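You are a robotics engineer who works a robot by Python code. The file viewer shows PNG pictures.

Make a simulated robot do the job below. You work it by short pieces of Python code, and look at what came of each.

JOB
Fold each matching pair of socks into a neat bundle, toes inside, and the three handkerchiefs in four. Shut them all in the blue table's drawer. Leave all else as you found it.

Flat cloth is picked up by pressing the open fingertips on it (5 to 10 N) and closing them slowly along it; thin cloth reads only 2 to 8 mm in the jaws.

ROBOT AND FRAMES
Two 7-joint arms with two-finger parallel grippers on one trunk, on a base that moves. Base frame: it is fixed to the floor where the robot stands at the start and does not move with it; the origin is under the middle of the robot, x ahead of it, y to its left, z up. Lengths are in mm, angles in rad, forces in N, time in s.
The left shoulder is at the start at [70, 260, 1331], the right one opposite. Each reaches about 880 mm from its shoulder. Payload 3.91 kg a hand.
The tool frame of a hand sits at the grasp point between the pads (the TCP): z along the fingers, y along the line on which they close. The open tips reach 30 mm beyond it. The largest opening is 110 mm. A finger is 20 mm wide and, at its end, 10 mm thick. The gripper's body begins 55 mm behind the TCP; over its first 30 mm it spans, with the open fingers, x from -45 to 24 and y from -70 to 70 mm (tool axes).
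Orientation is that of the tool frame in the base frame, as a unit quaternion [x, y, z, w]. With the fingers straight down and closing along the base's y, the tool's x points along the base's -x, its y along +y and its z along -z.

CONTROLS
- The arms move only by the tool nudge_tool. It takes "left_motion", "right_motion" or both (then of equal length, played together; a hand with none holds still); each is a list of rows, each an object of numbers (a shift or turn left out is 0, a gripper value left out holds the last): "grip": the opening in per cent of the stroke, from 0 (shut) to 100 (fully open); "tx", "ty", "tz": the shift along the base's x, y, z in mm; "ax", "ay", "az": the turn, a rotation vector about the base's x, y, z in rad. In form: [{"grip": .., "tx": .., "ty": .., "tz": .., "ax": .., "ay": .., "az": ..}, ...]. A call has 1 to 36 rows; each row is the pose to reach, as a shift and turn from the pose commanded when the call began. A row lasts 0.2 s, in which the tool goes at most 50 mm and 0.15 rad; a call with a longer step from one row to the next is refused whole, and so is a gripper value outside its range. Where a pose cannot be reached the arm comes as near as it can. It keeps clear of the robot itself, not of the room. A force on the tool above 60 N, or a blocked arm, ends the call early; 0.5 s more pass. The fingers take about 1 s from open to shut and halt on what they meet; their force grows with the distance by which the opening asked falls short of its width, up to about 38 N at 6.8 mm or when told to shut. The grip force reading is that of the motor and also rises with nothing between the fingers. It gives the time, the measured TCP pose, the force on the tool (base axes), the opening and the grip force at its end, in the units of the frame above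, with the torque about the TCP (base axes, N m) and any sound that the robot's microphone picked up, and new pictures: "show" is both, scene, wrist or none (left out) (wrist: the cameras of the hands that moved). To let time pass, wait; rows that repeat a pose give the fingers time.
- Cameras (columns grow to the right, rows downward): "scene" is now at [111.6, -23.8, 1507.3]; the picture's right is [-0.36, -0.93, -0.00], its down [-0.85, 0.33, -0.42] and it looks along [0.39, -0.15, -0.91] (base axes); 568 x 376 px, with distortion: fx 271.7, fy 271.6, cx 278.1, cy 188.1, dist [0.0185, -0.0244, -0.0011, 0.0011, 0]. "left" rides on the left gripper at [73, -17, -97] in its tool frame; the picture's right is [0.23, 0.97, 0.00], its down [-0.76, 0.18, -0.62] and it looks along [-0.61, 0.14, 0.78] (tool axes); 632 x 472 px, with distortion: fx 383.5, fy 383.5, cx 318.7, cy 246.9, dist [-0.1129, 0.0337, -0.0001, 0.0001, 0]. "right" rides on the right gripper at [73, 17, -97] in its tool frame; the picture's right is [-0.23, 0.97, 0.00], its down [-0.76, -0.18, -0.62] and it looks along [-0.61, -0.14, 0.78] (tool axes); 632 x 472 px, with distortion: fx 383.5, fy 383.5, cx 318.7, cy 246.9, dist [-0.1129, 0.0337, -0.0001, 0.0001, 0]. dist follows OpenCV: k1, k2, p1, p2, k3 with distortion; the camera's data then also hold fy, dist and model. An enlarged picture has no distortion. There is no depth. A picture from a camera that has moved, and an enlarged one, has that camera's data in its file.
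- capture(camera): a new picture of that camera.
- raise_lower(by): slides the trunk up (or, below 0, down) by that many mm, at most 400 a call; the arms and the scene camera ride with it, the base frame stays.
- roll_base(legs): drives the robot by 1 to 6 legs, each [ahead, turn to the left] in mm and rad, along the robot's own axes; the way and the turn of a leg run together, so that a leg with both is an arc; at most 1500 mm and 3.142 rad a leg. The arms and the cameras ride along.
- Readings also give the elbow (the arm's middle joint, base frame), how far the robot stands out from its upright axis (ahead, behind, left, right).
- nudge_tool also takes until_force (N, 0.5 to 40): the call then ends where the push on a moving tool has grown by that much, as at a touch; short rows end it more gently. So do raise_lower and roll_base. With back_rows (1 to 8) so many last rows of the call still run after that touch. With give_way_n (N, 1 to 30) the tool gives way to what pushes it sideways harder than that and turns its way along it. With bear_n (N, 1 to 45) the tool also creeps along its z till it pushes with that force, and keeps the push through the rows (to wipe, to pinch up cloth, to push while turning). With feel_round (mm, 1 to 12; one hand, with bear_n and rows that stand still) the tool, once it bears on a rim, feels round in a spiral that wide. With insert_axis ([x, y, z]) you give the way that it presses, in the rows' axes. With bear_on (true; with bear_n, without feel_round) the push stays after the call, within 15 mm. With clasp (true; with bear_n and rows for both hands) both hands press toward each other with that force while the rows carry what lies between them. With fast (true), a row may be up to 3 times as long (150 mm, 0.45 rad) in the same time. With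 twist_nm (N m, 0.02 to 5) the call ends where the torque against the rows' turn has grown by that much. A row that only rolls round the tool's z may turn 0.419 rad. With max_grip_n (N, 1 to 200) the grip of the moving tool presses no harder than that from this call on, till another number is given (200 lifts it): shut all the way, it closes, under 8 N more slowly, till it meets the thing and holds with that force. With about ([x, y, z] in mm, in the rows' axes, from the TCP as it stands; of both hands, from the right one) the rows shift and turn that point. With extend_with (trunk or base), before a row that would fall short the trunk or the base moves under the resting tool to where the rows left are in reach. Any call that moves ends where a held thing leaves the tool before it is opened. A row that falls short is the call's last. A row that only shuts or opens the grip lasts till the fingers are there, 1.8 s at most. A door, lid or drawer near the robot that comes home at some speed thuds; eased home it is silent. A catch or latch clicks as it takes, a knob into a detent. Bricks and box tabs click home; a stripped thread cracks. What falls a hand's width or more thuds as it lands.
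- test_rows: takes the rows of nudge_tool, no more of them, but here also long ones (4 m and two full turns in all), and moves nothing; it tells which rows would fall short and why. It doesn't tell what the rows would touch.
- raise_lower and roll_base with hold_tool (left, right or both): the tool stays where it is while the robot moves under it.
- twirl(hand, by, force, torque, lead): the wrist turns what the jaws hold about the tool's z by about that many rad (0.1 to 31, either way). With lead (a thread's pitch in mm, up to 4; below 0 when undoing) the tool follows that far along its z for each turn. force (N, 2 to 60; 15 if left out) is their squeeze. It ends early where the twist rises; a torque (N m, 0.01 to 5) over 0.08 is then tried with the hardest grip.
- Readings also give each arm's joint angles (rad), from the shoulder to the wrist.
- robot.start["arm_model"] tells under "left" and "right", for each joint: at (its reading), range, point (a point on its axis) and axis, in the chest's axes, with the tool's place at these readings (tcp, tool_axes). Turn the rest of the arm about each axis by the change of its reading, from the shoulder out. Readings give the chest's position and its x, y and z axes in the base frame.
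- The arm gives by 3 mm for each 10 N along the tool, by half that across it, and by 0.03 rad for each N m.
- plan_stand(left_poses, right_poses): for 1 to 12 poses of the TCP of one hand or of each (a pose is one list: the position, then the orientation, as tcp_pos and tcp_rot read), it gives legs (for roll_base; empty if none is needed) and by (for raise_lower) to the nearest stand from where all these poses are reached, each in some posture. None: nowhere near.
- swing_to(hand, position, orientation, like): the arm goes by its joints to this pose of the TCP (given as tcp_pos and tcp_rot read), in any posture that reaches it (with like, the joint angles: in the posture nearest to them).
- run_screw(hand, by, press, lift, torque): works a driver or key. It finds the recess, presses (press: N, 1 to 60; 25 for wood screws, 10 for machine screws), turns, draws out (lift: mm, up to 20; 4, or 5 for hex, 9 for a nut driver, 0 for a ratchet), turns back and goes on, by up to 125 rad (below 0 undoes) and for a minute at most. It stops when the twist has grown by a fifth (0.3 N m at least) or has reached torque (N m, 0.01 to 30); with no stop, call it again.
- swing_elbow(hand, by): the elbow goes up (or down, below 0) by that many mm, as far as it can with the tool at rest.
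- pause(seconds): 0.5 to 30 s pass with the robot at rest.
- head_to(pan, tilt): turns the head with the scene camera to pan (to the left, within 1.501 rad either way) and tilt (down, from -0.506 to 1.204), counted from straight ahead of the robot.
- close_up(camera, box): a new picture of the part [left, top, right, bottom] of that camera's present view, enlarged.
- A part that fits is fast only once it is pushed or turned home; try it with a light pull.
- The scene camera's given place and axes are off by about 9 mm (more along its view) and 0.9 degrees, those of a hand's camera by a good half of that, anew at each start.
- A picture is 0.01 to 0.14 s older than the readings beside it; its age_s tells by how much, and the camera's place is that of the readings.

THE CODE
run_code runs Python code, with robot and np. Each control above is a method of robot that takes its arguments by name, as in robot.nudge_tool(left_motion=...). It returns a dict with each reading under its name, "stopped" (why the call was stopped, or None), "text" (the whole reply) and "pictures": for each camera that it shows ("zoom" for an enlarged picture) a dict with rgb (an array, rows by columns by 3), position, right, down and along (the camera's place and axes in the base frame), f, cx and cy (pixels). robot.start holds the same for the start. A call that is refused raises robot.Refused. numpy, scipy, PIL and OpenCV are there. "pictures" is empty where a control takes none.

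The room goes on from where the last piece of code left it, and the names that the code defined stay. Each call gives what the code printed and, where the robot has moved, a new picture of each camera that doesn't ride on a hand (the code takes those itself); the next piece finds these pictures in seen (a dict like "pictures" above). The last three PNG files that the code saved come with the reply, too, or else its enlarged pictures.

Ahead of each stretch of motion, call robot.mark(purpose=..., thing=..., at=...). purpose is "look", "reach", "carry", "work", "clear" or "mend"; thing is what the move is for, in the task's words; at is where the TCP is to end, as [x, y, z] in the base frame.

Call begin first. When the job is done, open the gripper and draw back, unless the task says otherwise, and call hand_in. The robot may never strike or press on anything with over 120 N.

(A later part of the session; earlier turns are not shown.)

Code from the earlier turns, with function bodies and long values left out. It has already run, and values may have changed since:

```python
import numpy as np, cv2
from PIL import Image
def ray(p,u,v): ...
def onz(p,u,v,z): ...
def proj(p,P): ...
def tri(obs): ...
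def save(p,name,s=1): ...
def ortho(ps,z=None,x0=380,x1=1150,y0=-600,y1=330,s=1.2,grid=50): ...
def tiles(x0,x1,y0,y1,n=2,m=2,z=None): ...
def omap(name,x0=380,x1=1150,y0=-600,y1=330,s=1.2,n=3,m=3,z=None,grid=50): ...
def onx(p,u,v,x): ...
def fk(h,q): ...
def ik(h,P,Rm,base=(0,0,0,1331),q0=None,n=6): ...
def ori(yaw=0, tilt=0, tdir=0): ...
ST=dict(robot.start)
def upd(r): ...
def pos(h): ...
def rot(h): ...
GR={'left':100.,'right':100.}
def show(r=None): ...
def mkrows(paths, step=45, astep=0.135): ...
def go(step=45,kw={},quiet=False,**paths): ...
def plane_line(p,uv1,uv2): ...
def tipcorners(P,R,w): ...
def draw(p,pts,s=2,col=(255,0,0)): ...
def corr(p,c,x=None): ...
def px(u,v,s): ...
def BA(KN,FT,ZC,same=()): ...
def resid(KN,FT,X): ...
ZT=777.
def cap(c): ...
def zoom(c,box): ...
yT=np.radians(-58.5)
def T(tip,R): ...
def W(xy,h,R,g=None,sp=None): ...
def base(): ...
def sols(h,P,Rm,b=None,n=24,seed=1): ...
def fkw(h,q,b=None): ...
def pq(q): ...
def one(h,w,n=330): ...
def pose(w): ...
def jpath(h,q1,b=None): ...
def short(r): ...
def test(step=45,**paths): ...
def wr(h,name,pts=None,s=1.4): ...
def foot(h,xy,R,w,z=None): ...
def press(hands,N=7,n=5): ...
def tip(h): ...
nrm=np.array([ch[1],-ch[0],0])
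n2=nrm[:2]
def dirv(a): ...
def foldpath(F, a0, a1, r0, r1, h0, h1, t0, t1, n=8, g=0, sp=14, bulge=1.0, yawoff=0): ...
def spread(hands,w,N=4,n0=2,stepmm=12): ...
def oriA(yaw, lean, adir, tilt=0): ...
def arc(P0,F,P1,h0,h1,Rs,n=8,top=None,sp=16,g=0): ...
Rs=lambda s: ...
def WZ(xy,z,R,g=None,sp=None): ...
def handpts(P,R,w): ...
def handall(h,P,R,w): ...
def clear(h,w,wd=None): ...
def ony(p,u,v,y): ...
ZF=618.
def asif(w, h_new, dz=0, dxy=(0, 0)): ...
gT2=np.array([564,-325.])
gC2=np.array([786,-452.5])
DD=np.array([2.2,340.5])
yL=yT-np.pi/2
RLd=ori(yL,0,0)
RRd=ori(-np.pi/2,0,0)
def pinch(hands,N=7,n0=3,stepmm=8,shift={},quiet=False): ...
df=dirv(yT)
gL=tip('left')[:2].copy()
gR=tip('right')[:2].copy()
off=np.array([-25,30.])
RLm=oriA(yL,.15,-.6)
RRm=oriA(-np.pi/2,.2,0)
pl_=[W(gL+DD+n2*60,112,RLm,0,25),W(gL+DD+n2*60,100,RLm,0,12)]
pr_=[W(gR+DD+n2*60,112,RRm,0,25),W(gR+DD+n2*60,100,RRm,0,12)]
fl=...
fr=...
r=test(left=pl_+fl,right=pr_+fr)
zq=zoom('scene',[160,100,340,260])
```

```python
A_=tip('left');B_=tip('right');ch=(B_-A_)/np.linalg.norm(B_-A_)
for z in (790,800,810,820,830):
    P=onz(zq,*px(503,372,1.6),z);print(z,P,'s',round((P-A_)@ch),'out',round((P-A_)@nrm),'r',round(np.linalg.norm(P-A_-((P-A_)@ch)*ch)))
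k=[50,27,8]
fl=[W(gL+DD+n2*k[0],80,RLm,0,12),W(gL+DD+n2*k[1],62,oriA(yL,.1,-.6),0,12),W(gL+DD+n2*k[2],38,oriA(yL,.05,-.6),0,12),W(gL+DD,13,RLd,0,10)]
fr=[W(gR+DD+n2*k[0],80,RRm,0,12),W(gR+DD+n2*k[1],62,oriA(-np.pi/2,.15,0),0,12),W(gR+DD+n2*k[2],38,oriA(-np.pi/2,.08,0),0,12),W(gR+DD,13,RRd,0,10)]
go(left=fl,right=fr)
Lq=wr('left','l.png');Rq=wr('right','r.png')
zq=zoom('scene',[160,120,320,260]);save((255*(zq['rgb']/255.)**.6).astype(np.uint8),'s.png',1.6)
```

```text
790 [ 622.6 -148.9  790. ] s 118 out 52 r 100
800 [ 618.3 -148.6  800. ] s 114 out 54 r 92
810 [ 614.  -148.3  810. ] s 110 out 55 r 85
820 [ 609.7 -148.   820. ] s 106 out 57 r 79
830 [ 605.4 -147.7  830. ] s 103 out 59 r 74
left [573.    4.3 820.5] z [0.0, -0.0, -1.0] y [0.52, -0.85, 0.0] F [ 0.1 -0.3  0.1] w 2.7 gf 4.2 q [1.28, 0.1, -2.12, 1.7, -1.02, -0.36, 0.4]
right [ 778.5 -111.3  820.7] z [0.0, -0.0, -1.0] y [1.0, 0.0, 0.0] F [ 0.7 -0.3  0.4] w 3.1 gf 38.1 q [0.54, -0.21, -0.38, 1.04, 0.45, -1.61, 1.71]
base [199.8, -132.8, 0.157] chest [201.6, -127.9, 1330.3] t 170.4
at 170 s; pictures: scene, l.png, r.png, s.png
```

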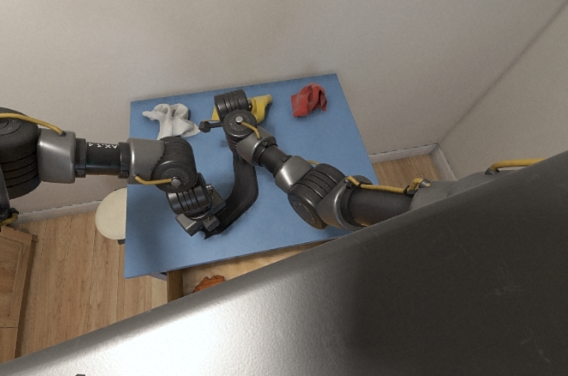

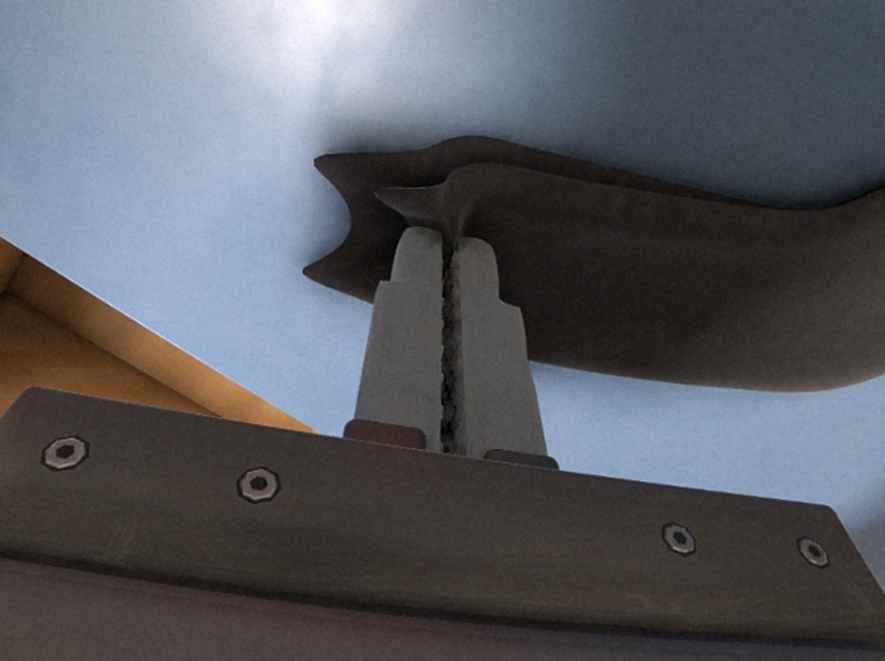

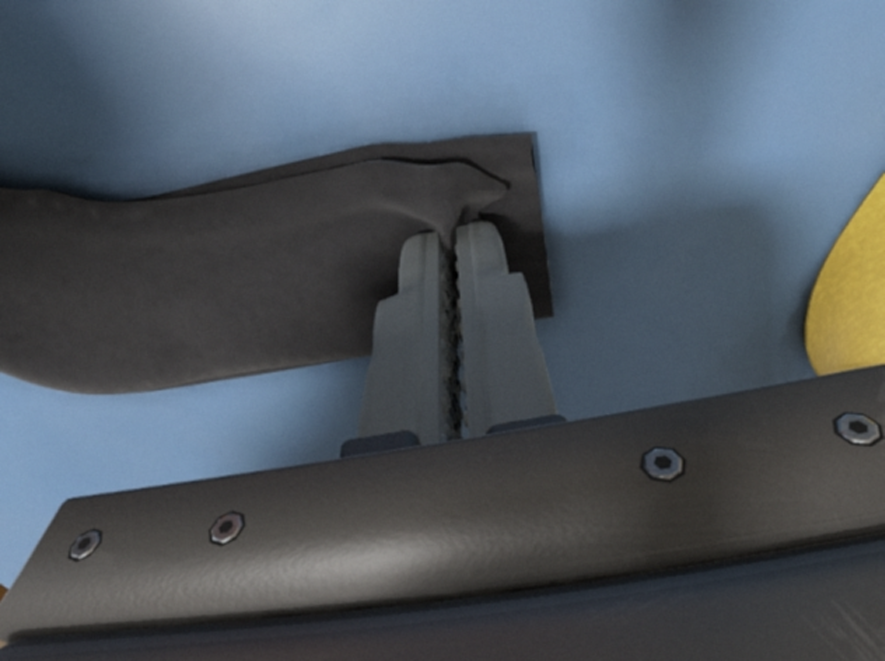

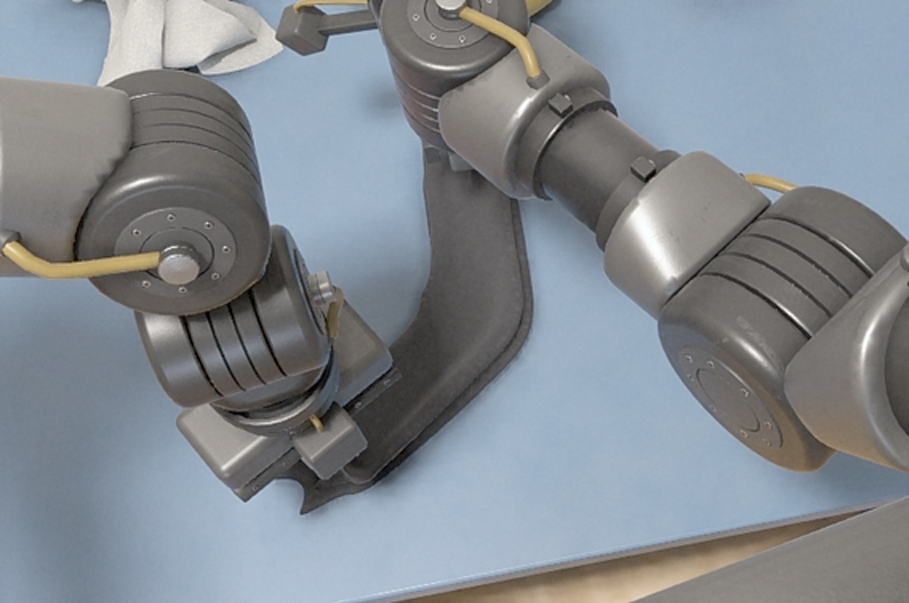

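```python
def spread(ws,N=4,n0=1,stepmm=14,shift={},quiet=False):
    n=int(np.ceil(max(ws.values())/stepmm));rows={}
    for h,w in ws.items():
        sh=np.array(shift.get(h,(0,0)),float)
        rows[h+'_motion']=[{'grip':GR[h]}]*n0+[{'grip':float(a/1.1),'tx':float(sh[0]*a/w),'ty':float(sh[1]*a/w)} for a in np.linspace(max(14,w/n),w,n)];GR[h]=w/1.1
    r=upd(robot.nudge_tool(**rows,bear_n=N))
    if not quiet or r['stopped']: show(r)
    for h in ws: print(h,'tip',tip(h))
go(left=[W(gL+DD,8.5,RLd,0,6)],right=[W(gR+DD,8.5,RRd,0,6)],quiet=True)
spread({'left':36,'right':28},shift={'left':-df*9,'right':(9,0)},quiet=True)
Lq=wr('left','l.png');Rq=wr('right','r.png')
robot.mark(purpose='clear',thing='dark socks',at=[740,-330,870])
pr_=[W(tip('right')[:2],40,oriA(-np.pi/2,.08,0),32,18),W([745,-330],65,oriA(-np.pi/2,.2,0),32)]
r=test(right=pr_)
if 'every row' in r['text']: go(right=pr_)
T3=omap('o.png',500,860,-200,100,s=2.6,n=2,m=2,z=ZT+7)
```

```text
left tip [568.8  12.4 785.3]
right tip [ 786.6 -111.4  785.1]
7 rows: every row is in reach
left [569.   12.5 815.1] z [-0.0, 0.0, -1.0] y [0.52, -0.85, -0.0] F [-0.2 -0.6  0.8] w 35.5 gf 0.3 q [1.27, 0.12, -2.13, 1.7, -1.01, -0.36, 0.39]
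right [ 739.1 -330.6  871.3] z [0.2, 0.0, -0.98] y [0.98, 0.01, 0.2] F [ 0.5 -0.5 -0.1] w 32.3 gf 0.0 q [0.2, 0.14, -0.21, 1.79, 0.51, -1.79, 1.42]
base [199.8, -132.8, 0.157] chest [201.6, -127.8, 1330.3] t 174.5
at 175 s; pictures: scene, l.png, r.png, o.png
```

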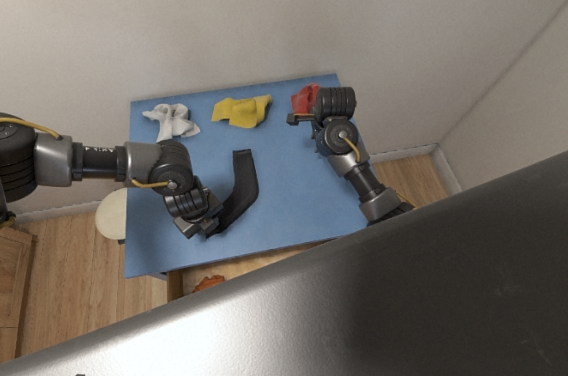

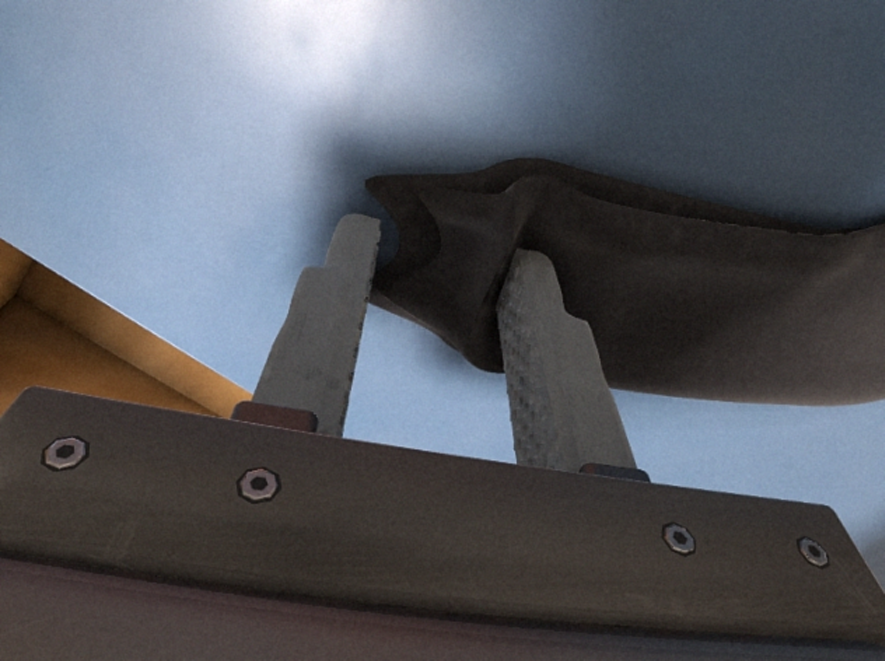

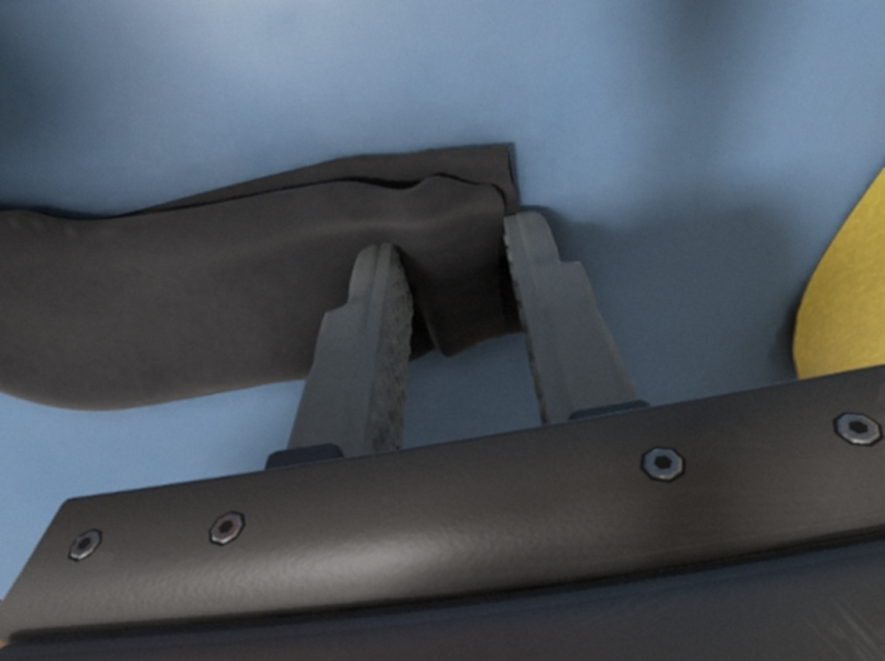

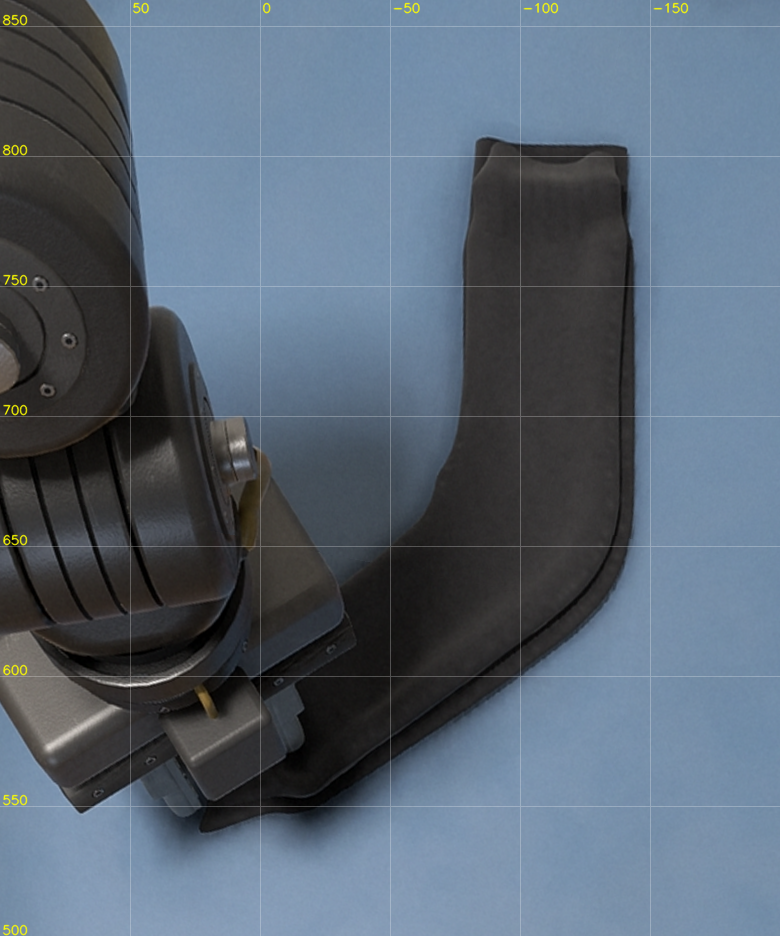

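```python
g0=tip('left')[:2].copy();g1=g0+df*9
RLp=oriA(yL,.08,yT)
F1=np.array([617,-54.]);E1=np.array([680,-97.])
Rs=lambda s:oriA(yL+.35*s,.08+.15*np.sin(np.pi*s)-.13*s,-.8)
ap=arc(g1+df*12,F1,E1,7,20,Rs,top=76)
r=test(left=[W(g0,13,RLd,None,6),W(g1,11,RLp,None,10)]+ap)
if 'every row' in r['text']:
    robot.mark(purpose='work',thing='dark socks: fold the toes in',at=ap[-1][0].tolist())
    go(left=[W(g0+df*2,14,RLd,None,8),W(g1,10,RLp,None,10)],quiet=True)
    pinch(['left'],shift={'left':df*10})
    wr('left','l0.png')
    go(left=ap[:3])
    Lq=wr('left','l.png')
    zq=zoom('scene',[170,140,290,260]);save((255*(zq['rgb']/255.)**.6).astype(np.uint8),'s.png',1.6)
```

```text
18 rows: every row is in reach
left [577.6  -1.6 813.2] z [0.04, -0.07, -1.0] y [0.52, -0.85, 0.08] F [-1.   1.3  6.7] w 5.3 gf 8.7 q [1.25, 0.14, -2.11, 1.7, -0.94, -0.41, 0.33]
right [ 738.9 -330.1  871.3] z [0.2, -0.0, -0.98] y [0.98, 0.01, 0.2] F [ 0.6 -0.7 -0.2] w 32.3 gf 0.0 q [0.2, 0.14, -0.21, 1.79, 0.51, -1.79, 1.43]
base [199.8, -132.8, 0.157] chest [200.9, -127.8, 1330.3] t 177.2
left tip [578.8  -3.8 783.3] w 5.3
left [600.1 -32.6 874.3] z [0.12, -0.12, -0.99] y [0.62, -0.77, 0.17] F [-0.2 -0.3  0.1] w 5.3 gf 8.3 q [1.34, 0.12, -2.0, 1.8, -1.03, -0.44, 0.56]
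right [ 739.5 -330.5  870.9] z [0.2, -0.0, -0.98] y [0.98, 0.01, 0.2] F [ 0.6 -0.4 -0.1] w 32.3 gf 0.0 q [0.2, 0.14, -0.21, 1.79, 0.51, -1.8, 1.43]
base [199.8, -132.8, 0.157] chest [201.8, -128.3, 1330.3] t 178.8
at 180 s; pictures: scene, l0.png, l.png, s.png
```

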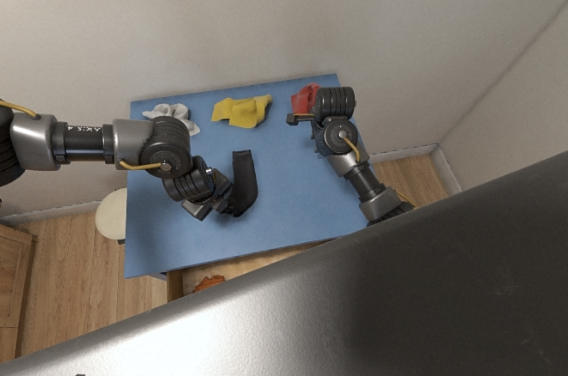

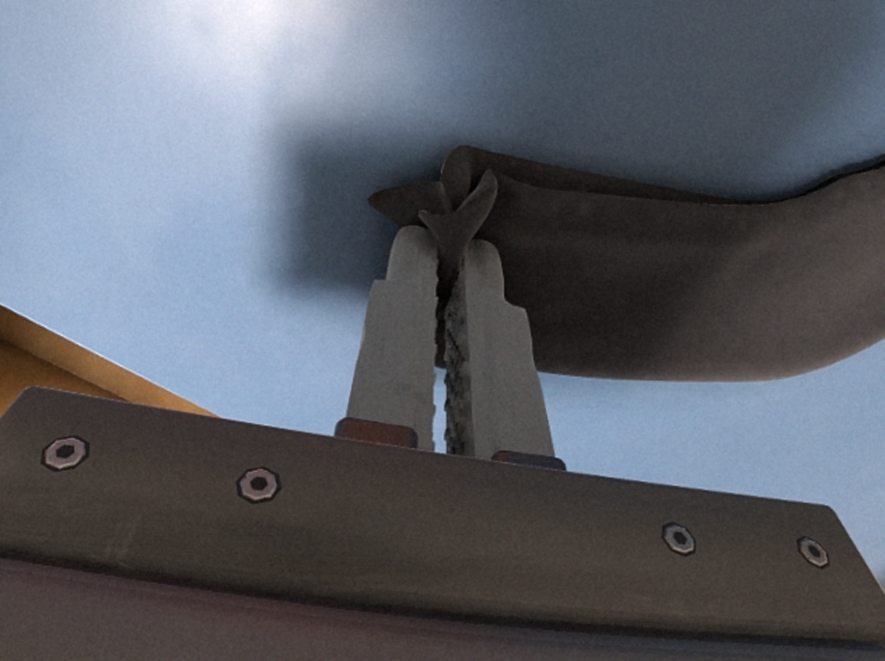

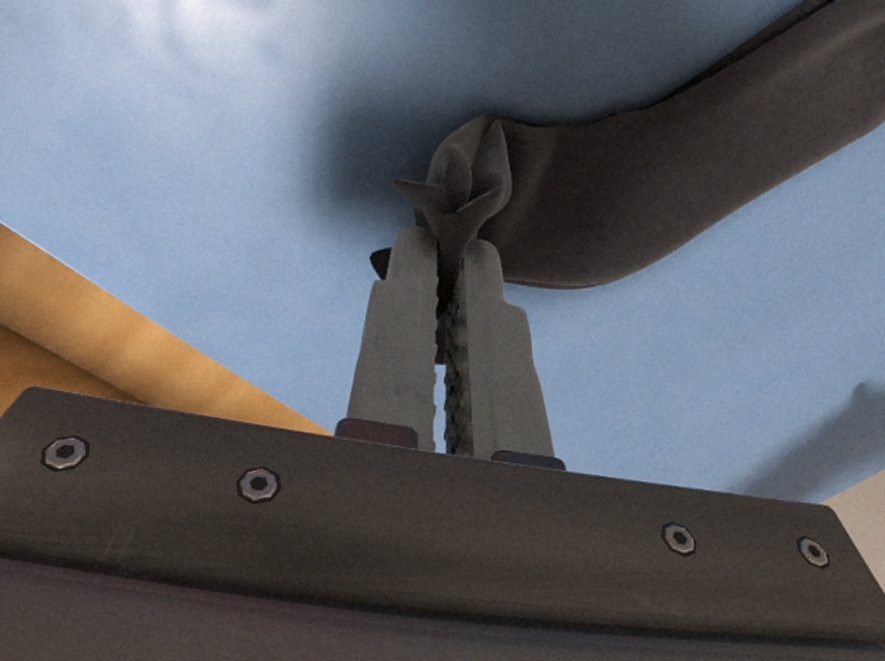

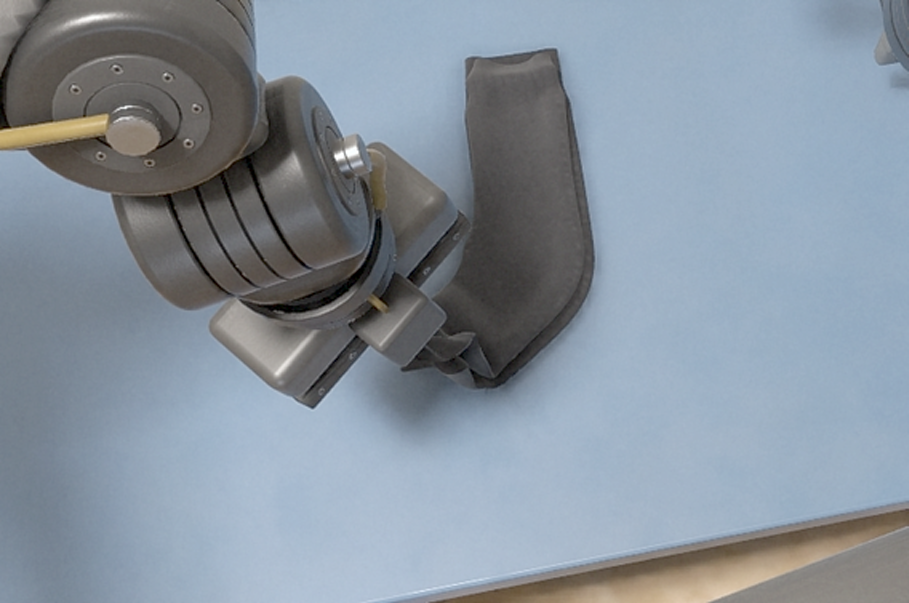

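```python
ap=arc(g1+df*12,F1,np.array([676,-95.]),7,20,Rs,top=76)
go(left=ap[3:])
Lq=wr('left','l.png')
def bright(p,name,s=1.6,g=.6): save((255*(p['rgb']/255.)**g).astype(np.uint8),name,s)
bright(Lq,'l.png',1.4)
zq=zoom('scene',[180,140,300,260]);bright(zq,'s.png')
```

```text
left [676.5 -95.6 826.6] z [-0.03, 0.04, -1.0] y [0.78, -0.62, -0.05] F [ 0.1 -0.2  0.5] w 4.9 gf 7.6 q [1.25, -0.25, -2.04, 1.0, -1.13, -0.04, 0.48]
right [ 739.4 -330.3  871.1] z [0.2, -0.0, -0.98] y [0.98, 0.01, 0.2] F [ 0.5 -0.5 -0.1] w 32.3 gf 0.1 q [0.2, 0.14, -0.21, 1.79, 0.51, -1.8, 1.43]
base [199.8, -132.8, 0.157] chest [201.6, -127.9, 1330.0] t 182.1
at 182 s; pictures: scene, l.png, s.png
```

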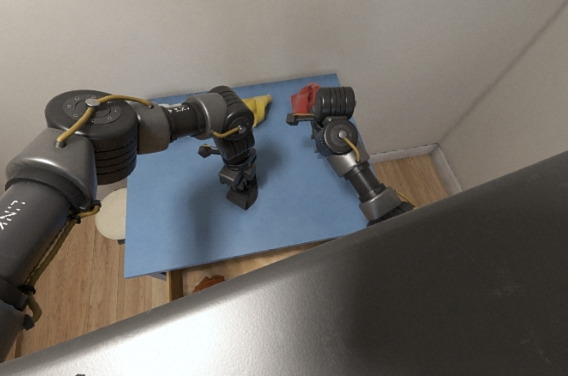

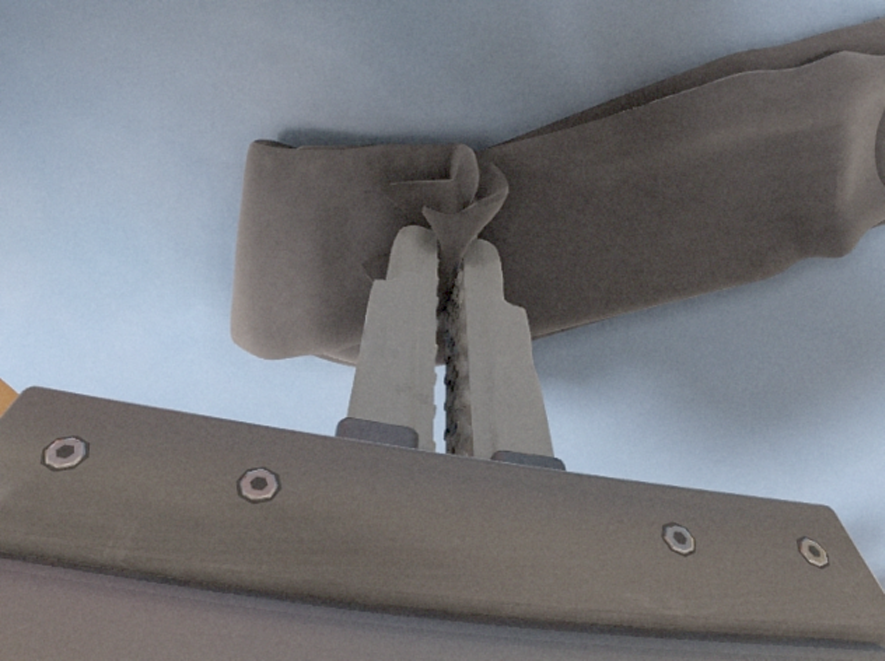

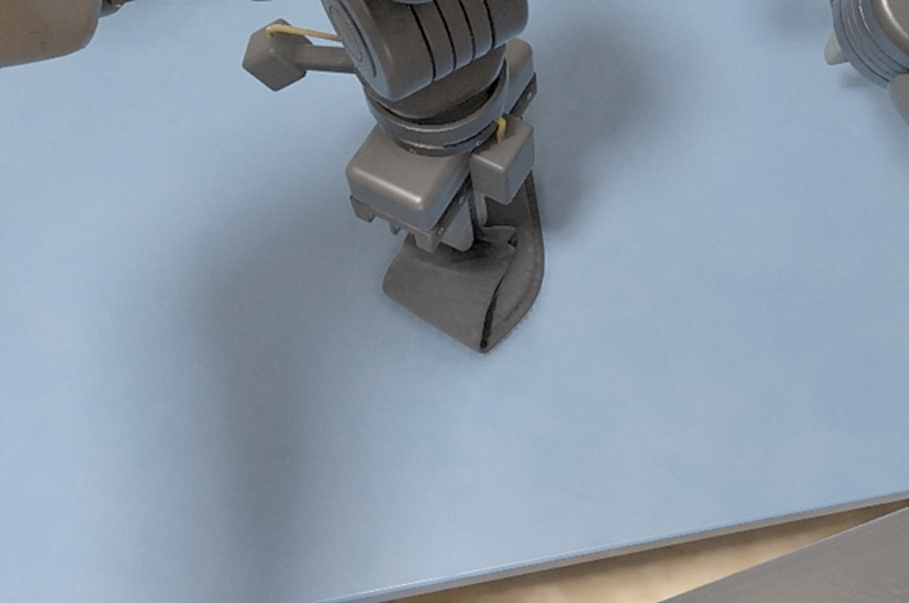

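```python
Rn=rot('left');tp=tip('left')[:2]
robot.mark(purpose='clear',thing='dark socks',at=[620,90,880])
go(left=[W(tp,18,Rn,0,4),W(tp+[0.5,0],20,Rn,20),W(tp+[3,-1],38,Rn,26,9),W(tp+[0,20],66,oriA(-1.9,.1,-.8),40,20),W([630,110],75,oriA(-1.0,.15,-.8),80)])
T3=omap('o.png',560,860,-220,20,s=3,n=2,m=2,z=ZT+8)
im=np.array(Image.open('o.png'));save((255*(im/255.)**.6).astype(np.uint8),'o.png')
```

```text
left [626.9 114.  882.3] z [0.11, -0.11, -0.99] y [0.84, 0.54, 0.03] F [ 0.2 -0.2  0.1] w 80.1 gf 0.0 q [1.23, 0.53, -1.75, 1.82, -1.15, -0.41, 1.62]
right [ 739.2 -330.   871.3] z [0.2, -0.0, -0.98] y [0.98, 0.01, 0.2] F [ 0.4 -0.4 -0.3] w 32.3 gf 0.0 q [0.2, 0.14, -0.21, 1.79, 0.51, -1.8, 1.43]
base [199.8, -132.8, 0.157] chest [201.4, -127.5, 1329.5] t 185.6
at 186 s; pictures: scene, o.png
```

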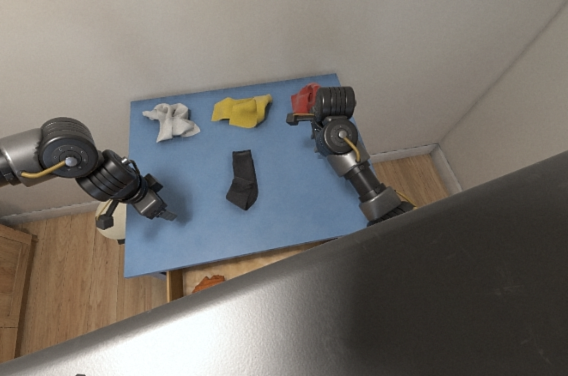

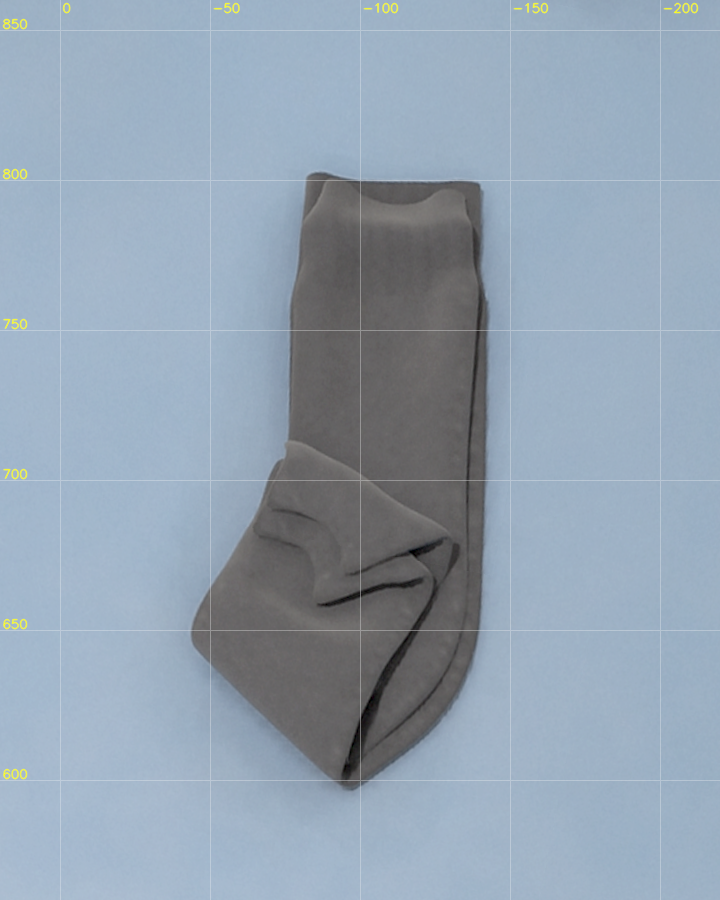

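```python
gC=np.array([779,-110.]);RRp=oriA(-np.pi/2,-.08,0)
F2=np.array([704,-109.]);E2=np.array([660,-78.])
app=[W([765,-200],55,oriA(-np.pi/2,.08,0),32),W(gC,28,RRp,32,30)]
for ye in (-.5,-.25):
    Rs=lambda s:oriA(-np.pi/2+ye*s,-.08+.9*s,-.55*s)
    ap=arc(gC+[-10,0],F2,E2,7,32,Rs,top=74)
    r=test(right=app+[W(gC,4,RRp,32,12)]+ap)
    if 'every row' in r['text']: break
print(ye)
if 'every row' in r['text']:
    robot.mark(purpose='reach',thing='dark socks: cuffs',at=[779,-110,813])
    go(right=app)
    Rq=cap('right');save(draw({**Rq,'rgb':(255*(Rq['rgb']/255.)**.6).astype(np.uint8)},foot('right',gC,RRp,32,783),1.4),'r.png')
```

```text
26 rows: every row is in reach
-0.5
left [627.2 113.4 882.3] z [0.11, -0.1, -0.99] y [0.84, 0.54, 0.03] F [ 0.3 -0.1  0.1] w 80.1 gf 0.0 q [1.23, 0.53, -1.75, 1.82, -1.15, -0.41, 1.62]
right [ 781.3 -110.1  834.4] z [-0.08, 0.0, -1.0] y [1.0, -0.0, -0.08] F [ 0.9 -0.4 -0.5] w 32.3 gf 0.0 q [0.59, -0.23, -0.35, 0.98, 0.48, -1.69, 1.66]
base [199.8, -132.8, 0.157] chest [201.6, -127.7, 1329.5] t 187.5
at 188 s; pictures: scene, r.png
```

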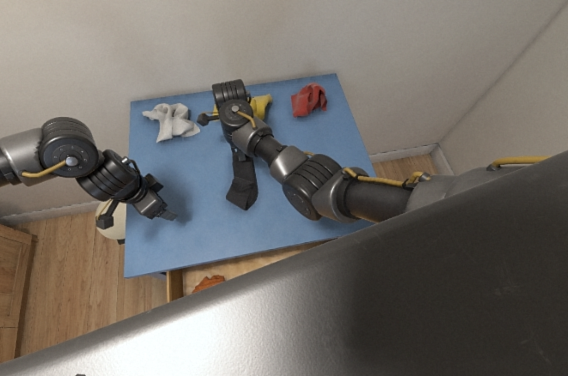

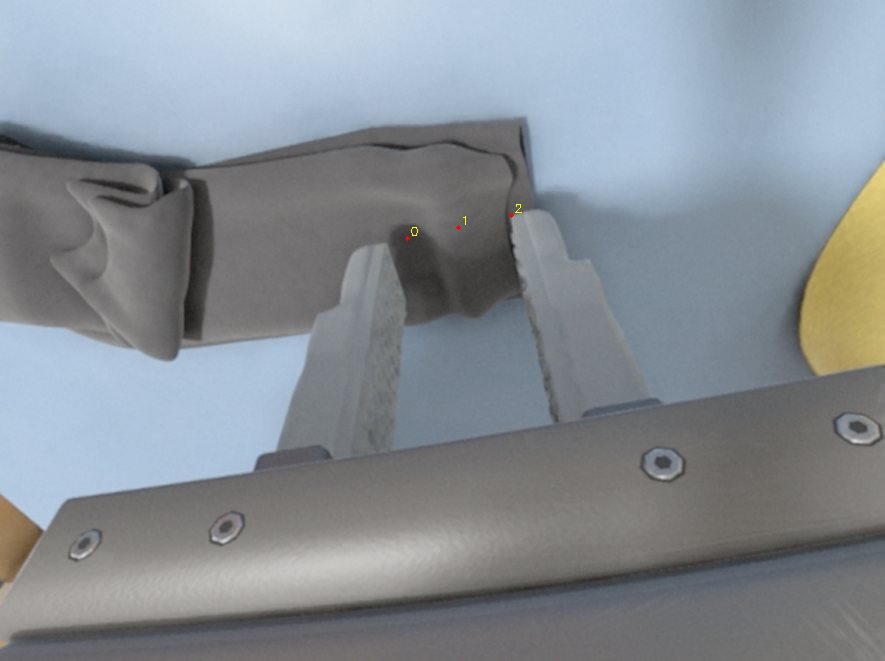

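```python
robot.mark(purpose='work',thing='dark socks: fold the cuffs over the toes',at=ap[-1][0].tolist())
go(right=[W(gC+[1,0],10,RRp,None,12)],quiet=True)
pinch(['right'],shift={'right':(-10,0)})
go(right=ap[:4])
bright(cap('right'),'r.png',1.4)
zq=zoom('scene',[180,120,300,240]);bright(zq,'s.png')
```

```text
left [627.  113.5 882.4] z [0.11, -0.1, -0.99] y [0.84, 0.54, 0.03] F [ 0.2 -0.4  0.1] w 80.1 gf 0.0 q [1.23, 0.53, -1.75, 1.82, -1.15, -0.41, 1.62]
right [ 773.3 -109.9  813.8] z [-0.08, 0.01, -1.0] y [1.0, 0.0, -0.08] F [ 2.6 -0.3  5.8] w 6.6 gf 11.6 q [0.57, -0.24, -0.32, 0.95, 0.48, -1.63, 1.65]
base [199.8, -132.8, 0.157] chest [201.2, -127.6, 1329.5] t 190.1
right tip [ 770.9 -109.7  783.9] w 6.6
left [627.3 113.5 882.2] z [0.11, -0.1, -0.99] y [0.84, 0.54, 0.03] F [-0.1 -0.3  0.1] w 80.1 gf 0.1 q [1.23, 0.53, -1.75, 1.82, -1.15, -0.41, 1.62]
right [ 692.7 -106.1  876.5] z [0.34, -0.1, -0.93] y [0.91, -0.23, 0.36] F [ 0.7 -0.7 -0.3] w 6.1 gf 9.9 q [0.53, 0.11, -1.19, 1.64, 0.72, -1.82, 2.4]
base [199.8, -132.8, 0.157] chest [201.8, -127.6, 1329.6] t 192.3
at 192 s; pictures: scene, r.png, s.png
```

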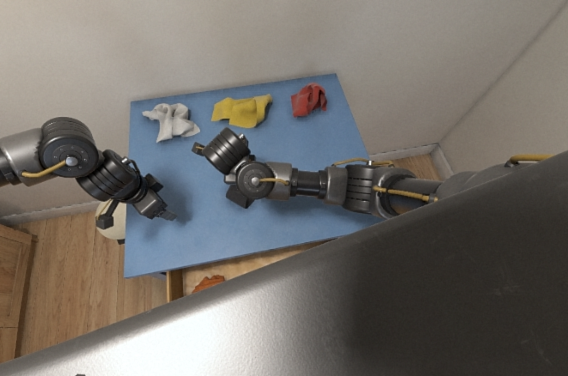

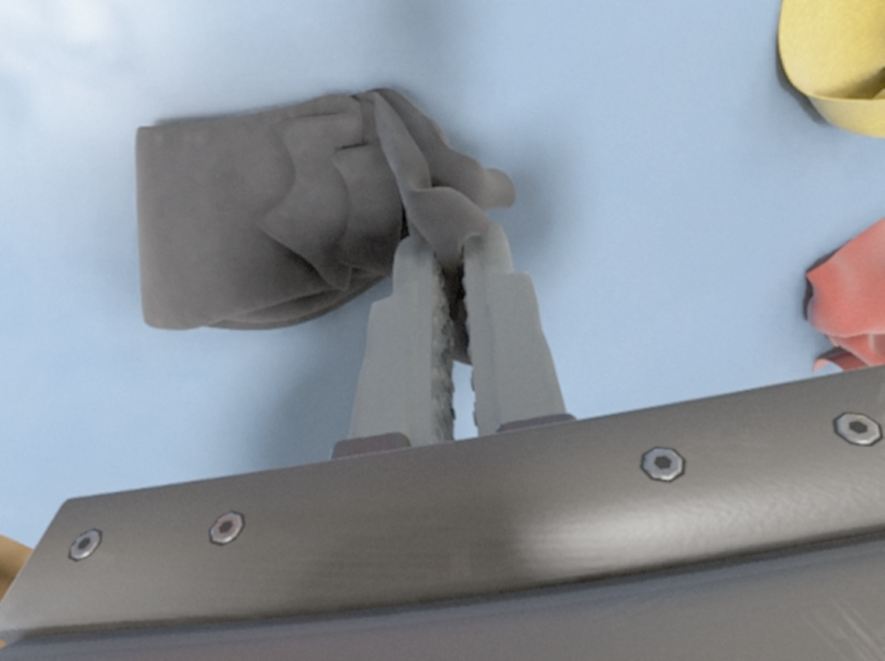

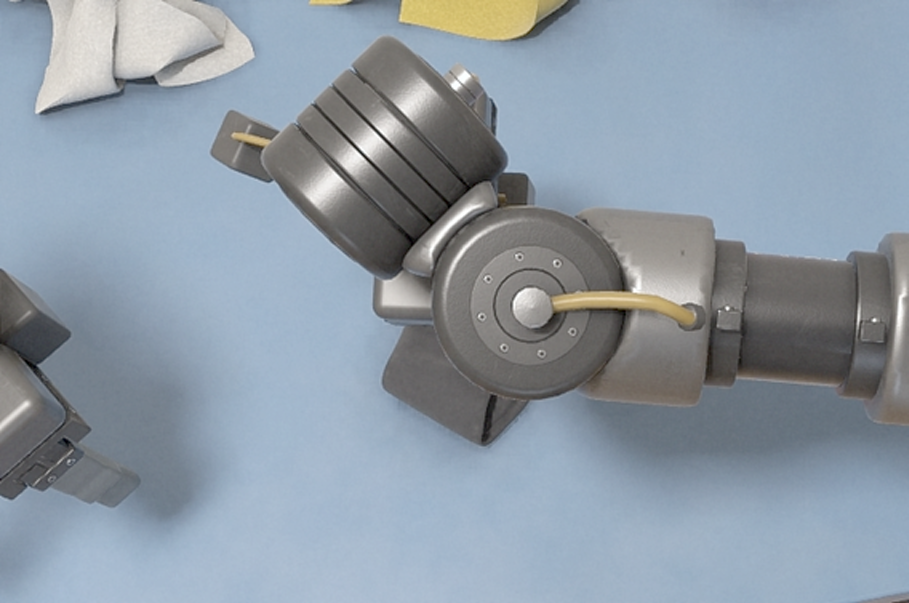

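```python
r=test(right=ap[4:])
if 'every row' in r['text']: go(right=ap[4:])
bright(cap('right'),'r.png',1.4);bright(cap('left'),'l.png',1.4)
```

```text
8 rows: every row is in reach
left [627.2 113.5 882.3] z [0.11, -0.1, -0.99] y [0.84, 0.54, 0.03] F [-0.2 -0.3  0.3] w 80.1 gf 0.1 q [1.23, 0.53, -1.75, 1.82, -1.15, -0.41, 1.62]
right [640.4 -66.3 828.8] z [0.62, -0.38, -0.68] y [0.61, -0.31, 0.73] F [-0.1 -0.9 -0.1] w 4.6 gf 38.2 q [0.77, -0.13, -2.04, 1.25, 1.01, -1.98, 3.0]
base [199.8, -132.8, 0.157] chest [201.6, -127.5, 1330.2] t 194.5
at 197 s; pictures: scene, r.png, l.png
```

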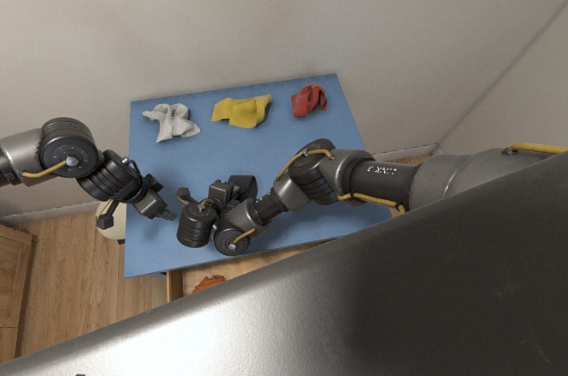

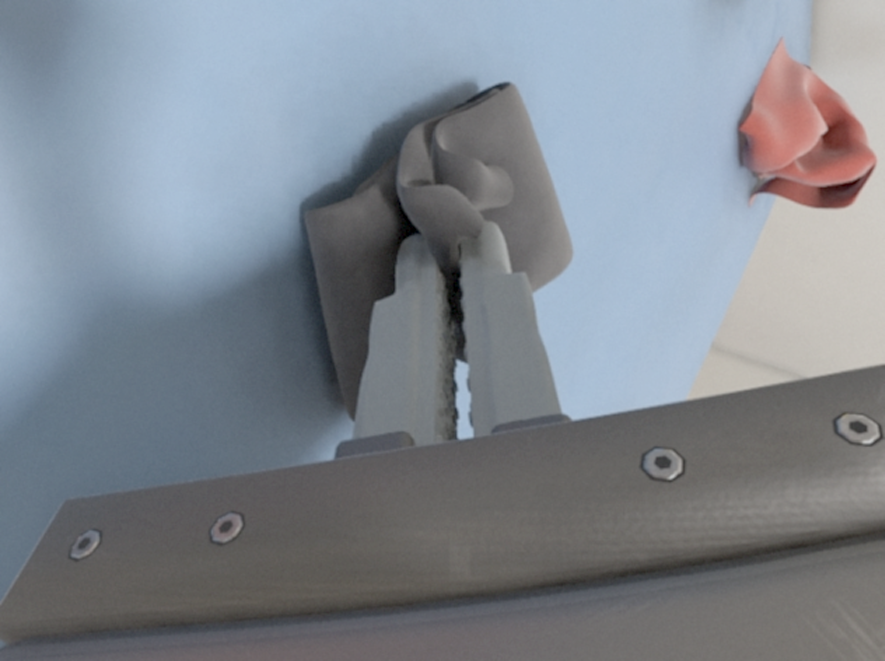

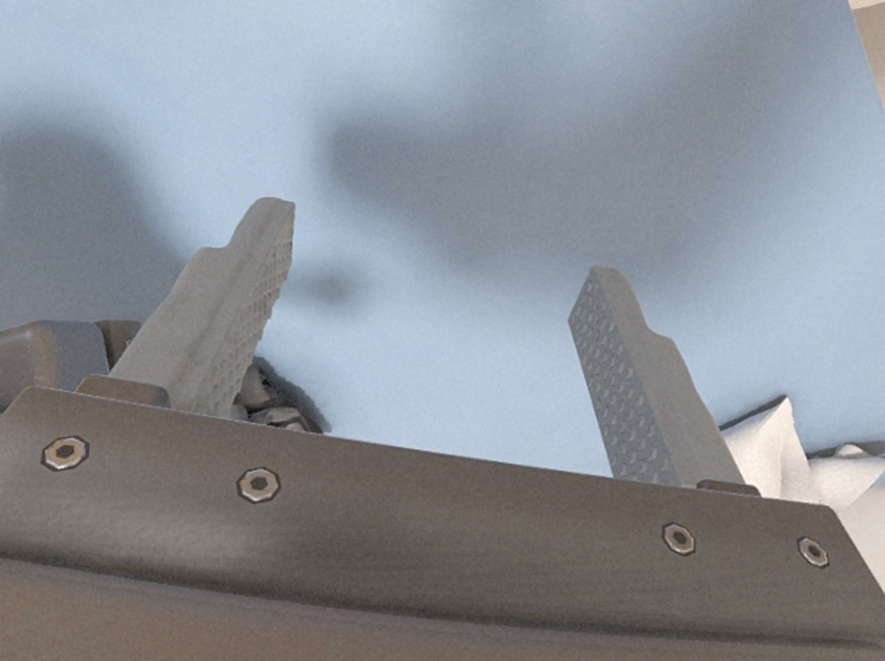

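```python
Rn=rot('right');tp=tip('right')[:2];u=dirv(np.radians(146))
robot.mark(purpose='clear',thing='dark sock bundle',at=[740,-330,880])
pth=[W(tp+u*2,32,Rn,18),W(tp+u*14,50,oriA(-np.pi/2-.4,.72,-.45),26,9),W(tp+[5,-25],72,oriA(-np.pi/2-.1,.45,-.2),28,25),W([730,-330],80,oriA(-1.2,.3,0),28)]
r=test(right=pth)
if 'every row' in r['text']: go(right=pth)
T3=omap('o.png',560,800,-220,20,s=3.5,n=1,m=1,z=ZT+20)
im=np.array(Image.open('o.png'));save((255*(im/255.)**.6).astype(np.uint8),'o.png')
bright(cap('left'),'l.png',1.4)
```

```text
13 rows: every row is in reach
left [627.  113.4 882. ] z [0.11, -0.1, -0.99] y [0.84, 0.54, 0.03] F [-0.2 -0.3  0.3] w 80.1 gf 0.1 q [1.23, 0.53, -1.75, 1.82, -1.15, -0.41, 1.62]
right [ 721.5 -331.1  885.8] z [0.29, -0.0, -0.96] y [0.89, 0.35, 0.27] F [ 0.5 -0.4 -0.4] w 26.5 gf 0.0 q [0.24, 0.34, -0.58, 1.89, 1.11, -1.81, 0.87]
base [199.8, -132.8, 0.157] chest [201.7, -127.5, 1330.4] t 201.4
at 201 s; pictures: scene, o.png, l.png
```

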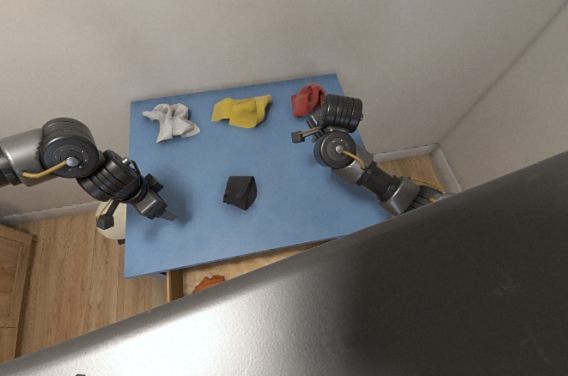

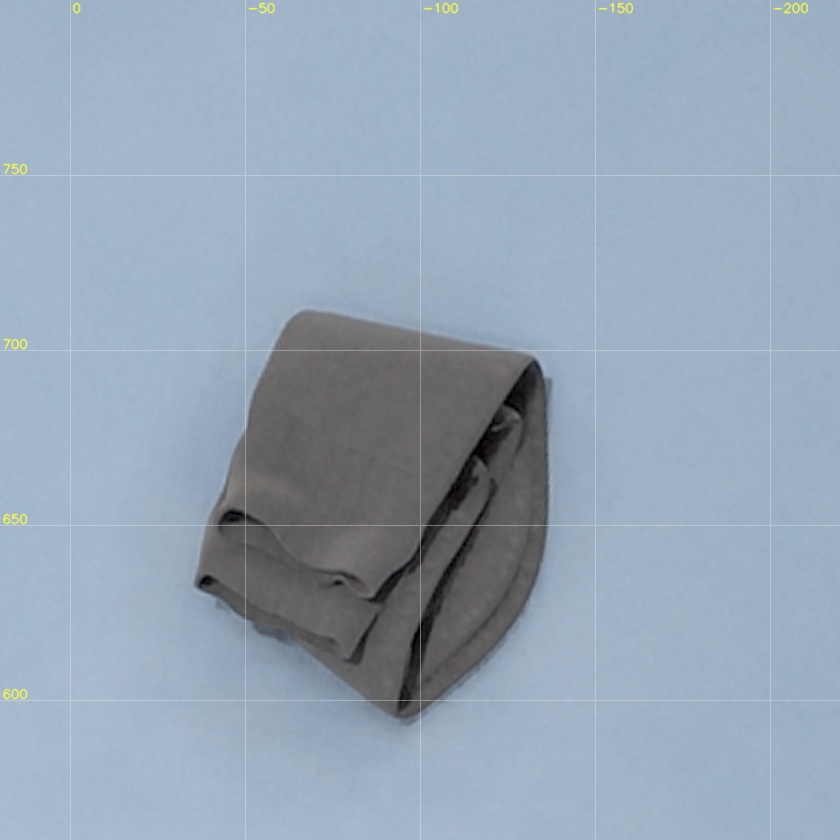

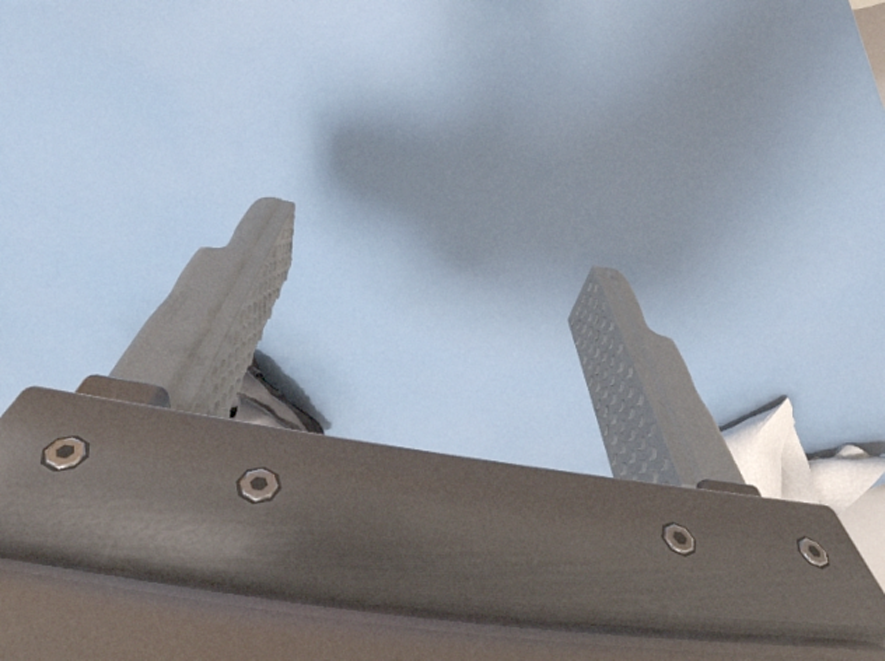

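```python
gB=np.array([677,-96.]);RB=ori(-.35,.12,-.35)
pick=[W(gB+[-15,40],65,ori(-.5,.15,-.5),100),W(gB,48,RB,100),W(gB,7,RB,100,20)]
for ln in (-.26,-.2):
    RP=oriA(-np.pi/2,ln,0,-.14)
    car=[W(gB,25,RB,33,9),W(gB+[-20,10],72,ori(-.45,.15,-.45),33,20),W([520,0],75,ori(-1.0,.1,-.5),33,28),W([365,55],55,oriA(-np.pi/2,-.05,0,0),33,28),WZ([335,60],740,RP,33,28),WZ([326,62],ZF+60,RP,33,22)]
    dn=[WZ([325,58],ZF+42,RP,33,12),WZ([325,48],ZF+12,RP,33,10)]
    r=test(left=pick+car+dn)
    for w in car[3:]+dn: print(clear('left',w,62))
```

```text
39 rows: every row is in reach
{'top': 88, 'front': 101, 'lside': 118, 'rside': 441, 'floor': 212}
{'top': 59, 'front': 27, 'lside': 71, 'rside': 404, 'floor': 110}
{'top': 52, 'front': 17, 'lside': 52, 'rside': 395, 'floor': 48}
{'top': 52, 'front': 10, 'lside': 35, 'rside': 388, 'floor': 30}
{'top': 53, 'front': 9, 'lside': 16, 'rside': 374, 'floor': 0}
39 rows: every row is in reach
{'top': 88, 'front': 101, 'lside': 118, 'rside': 441, 'floor': 212}
{'top': 64, 'front': 27, 'lside': 71, 'rside': 404, 'floor': 112}
{'top': 60, 'front': 15, 'lside': 54, 'rside': 395, 'floor': 50}
{'top': 59, 'front': 4, 'lside': 36, 'rside': 388, 'floor': 32}
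{'top': 59, 'front': 4, 'lside': 17, 'rside': 374, 'floor': 2}
at 201 s; pictures: scene
```

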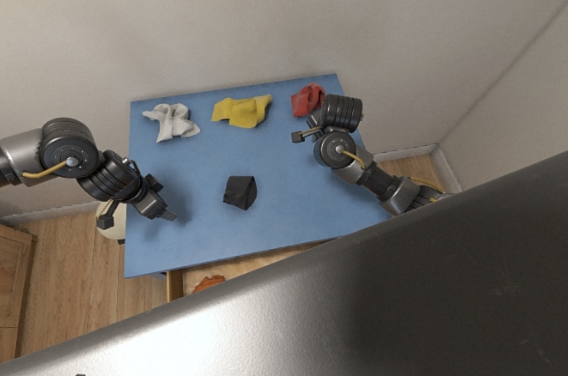

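```python
RP=oriA(-np.pi/2,-.26,0,-.14)
car=[W(gB,25,RB,33,9),W(gB+[-20,10],72,ori(-.45,.15,-.45),33,20),W([520,0],75,ori(-1.0,.1,-.5),33,28),W([365,55],55,oriA(-np.pi/2,-.05,0,0),33,28),WZ([337,60],740,RP,33,28),WZ([329,62],ZF+60,RP,33,22)]
robot.mark(purpose='reach',thing='dark sock bundle',at=pick[-1][0].tolist())
go(left=pick,quiet=True)
bright(cap('left'),'l0.png',1.4)
go(left=[(None,None,65),(None,None,33)])
bright(cap('left'),'l1.png',1.4)
robot.mark(purpose='carry',thing='dark sock bundle',at=dn[-1][0].tolist())
go(left=car[:2])
bright(cap('left'),'l.png',1.4)
```

```text
left [673.7 -94.8 813.8] z [0.11, -0.05, -0.99] y [0.34, 0.94, -0.01] F [ 0.  -0.1  0.9] w 30.8 gf 1.6 q [1.11, -0.1, -1.78, 1.16, -1.13, -0.42, 2.26]
right [ 721.3 -330.6  886. ] z [0.29, -0.0, -0.96] y [0.89, 0.35, 0.27] F [ 0.5 -0.5  0. ] w 26.5 gf 0.1 q [0.24, 0.35, -0.58, 1.89, 1.11, -1.82, 0.88]
base [199.8, -132.8, 0.157] chest [201.6, -128.0, 1329.9] t 205.6
left [653.5 -83.8 878.7] z [0.14, -0.06, -0.99] y [0.44, 0.9, 0.0] F [-0.2 -0.3  0.3] w 31.3 gf 0.1 q [1.23, -0.02, -1.77, 1.49, -1.25, -0.44, 2.43]
right [ 721.4 -330.7  886. ] z [0.29, -0.0, -0.96] y [0.89, 0.35, 0.27] F [ 0.5 -0.8 -0.5] w 26.5 gf 0.0 q [0.25, 0.35, -0.59, 1.89, 1.11, -1.82, 0.88]
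base [199.8, -132.8, 0.157] chest [201.9, -128.2, 1329.2] t 207.8
at 209 s; pictures: scene, l0.png, l1.png, l.png
```

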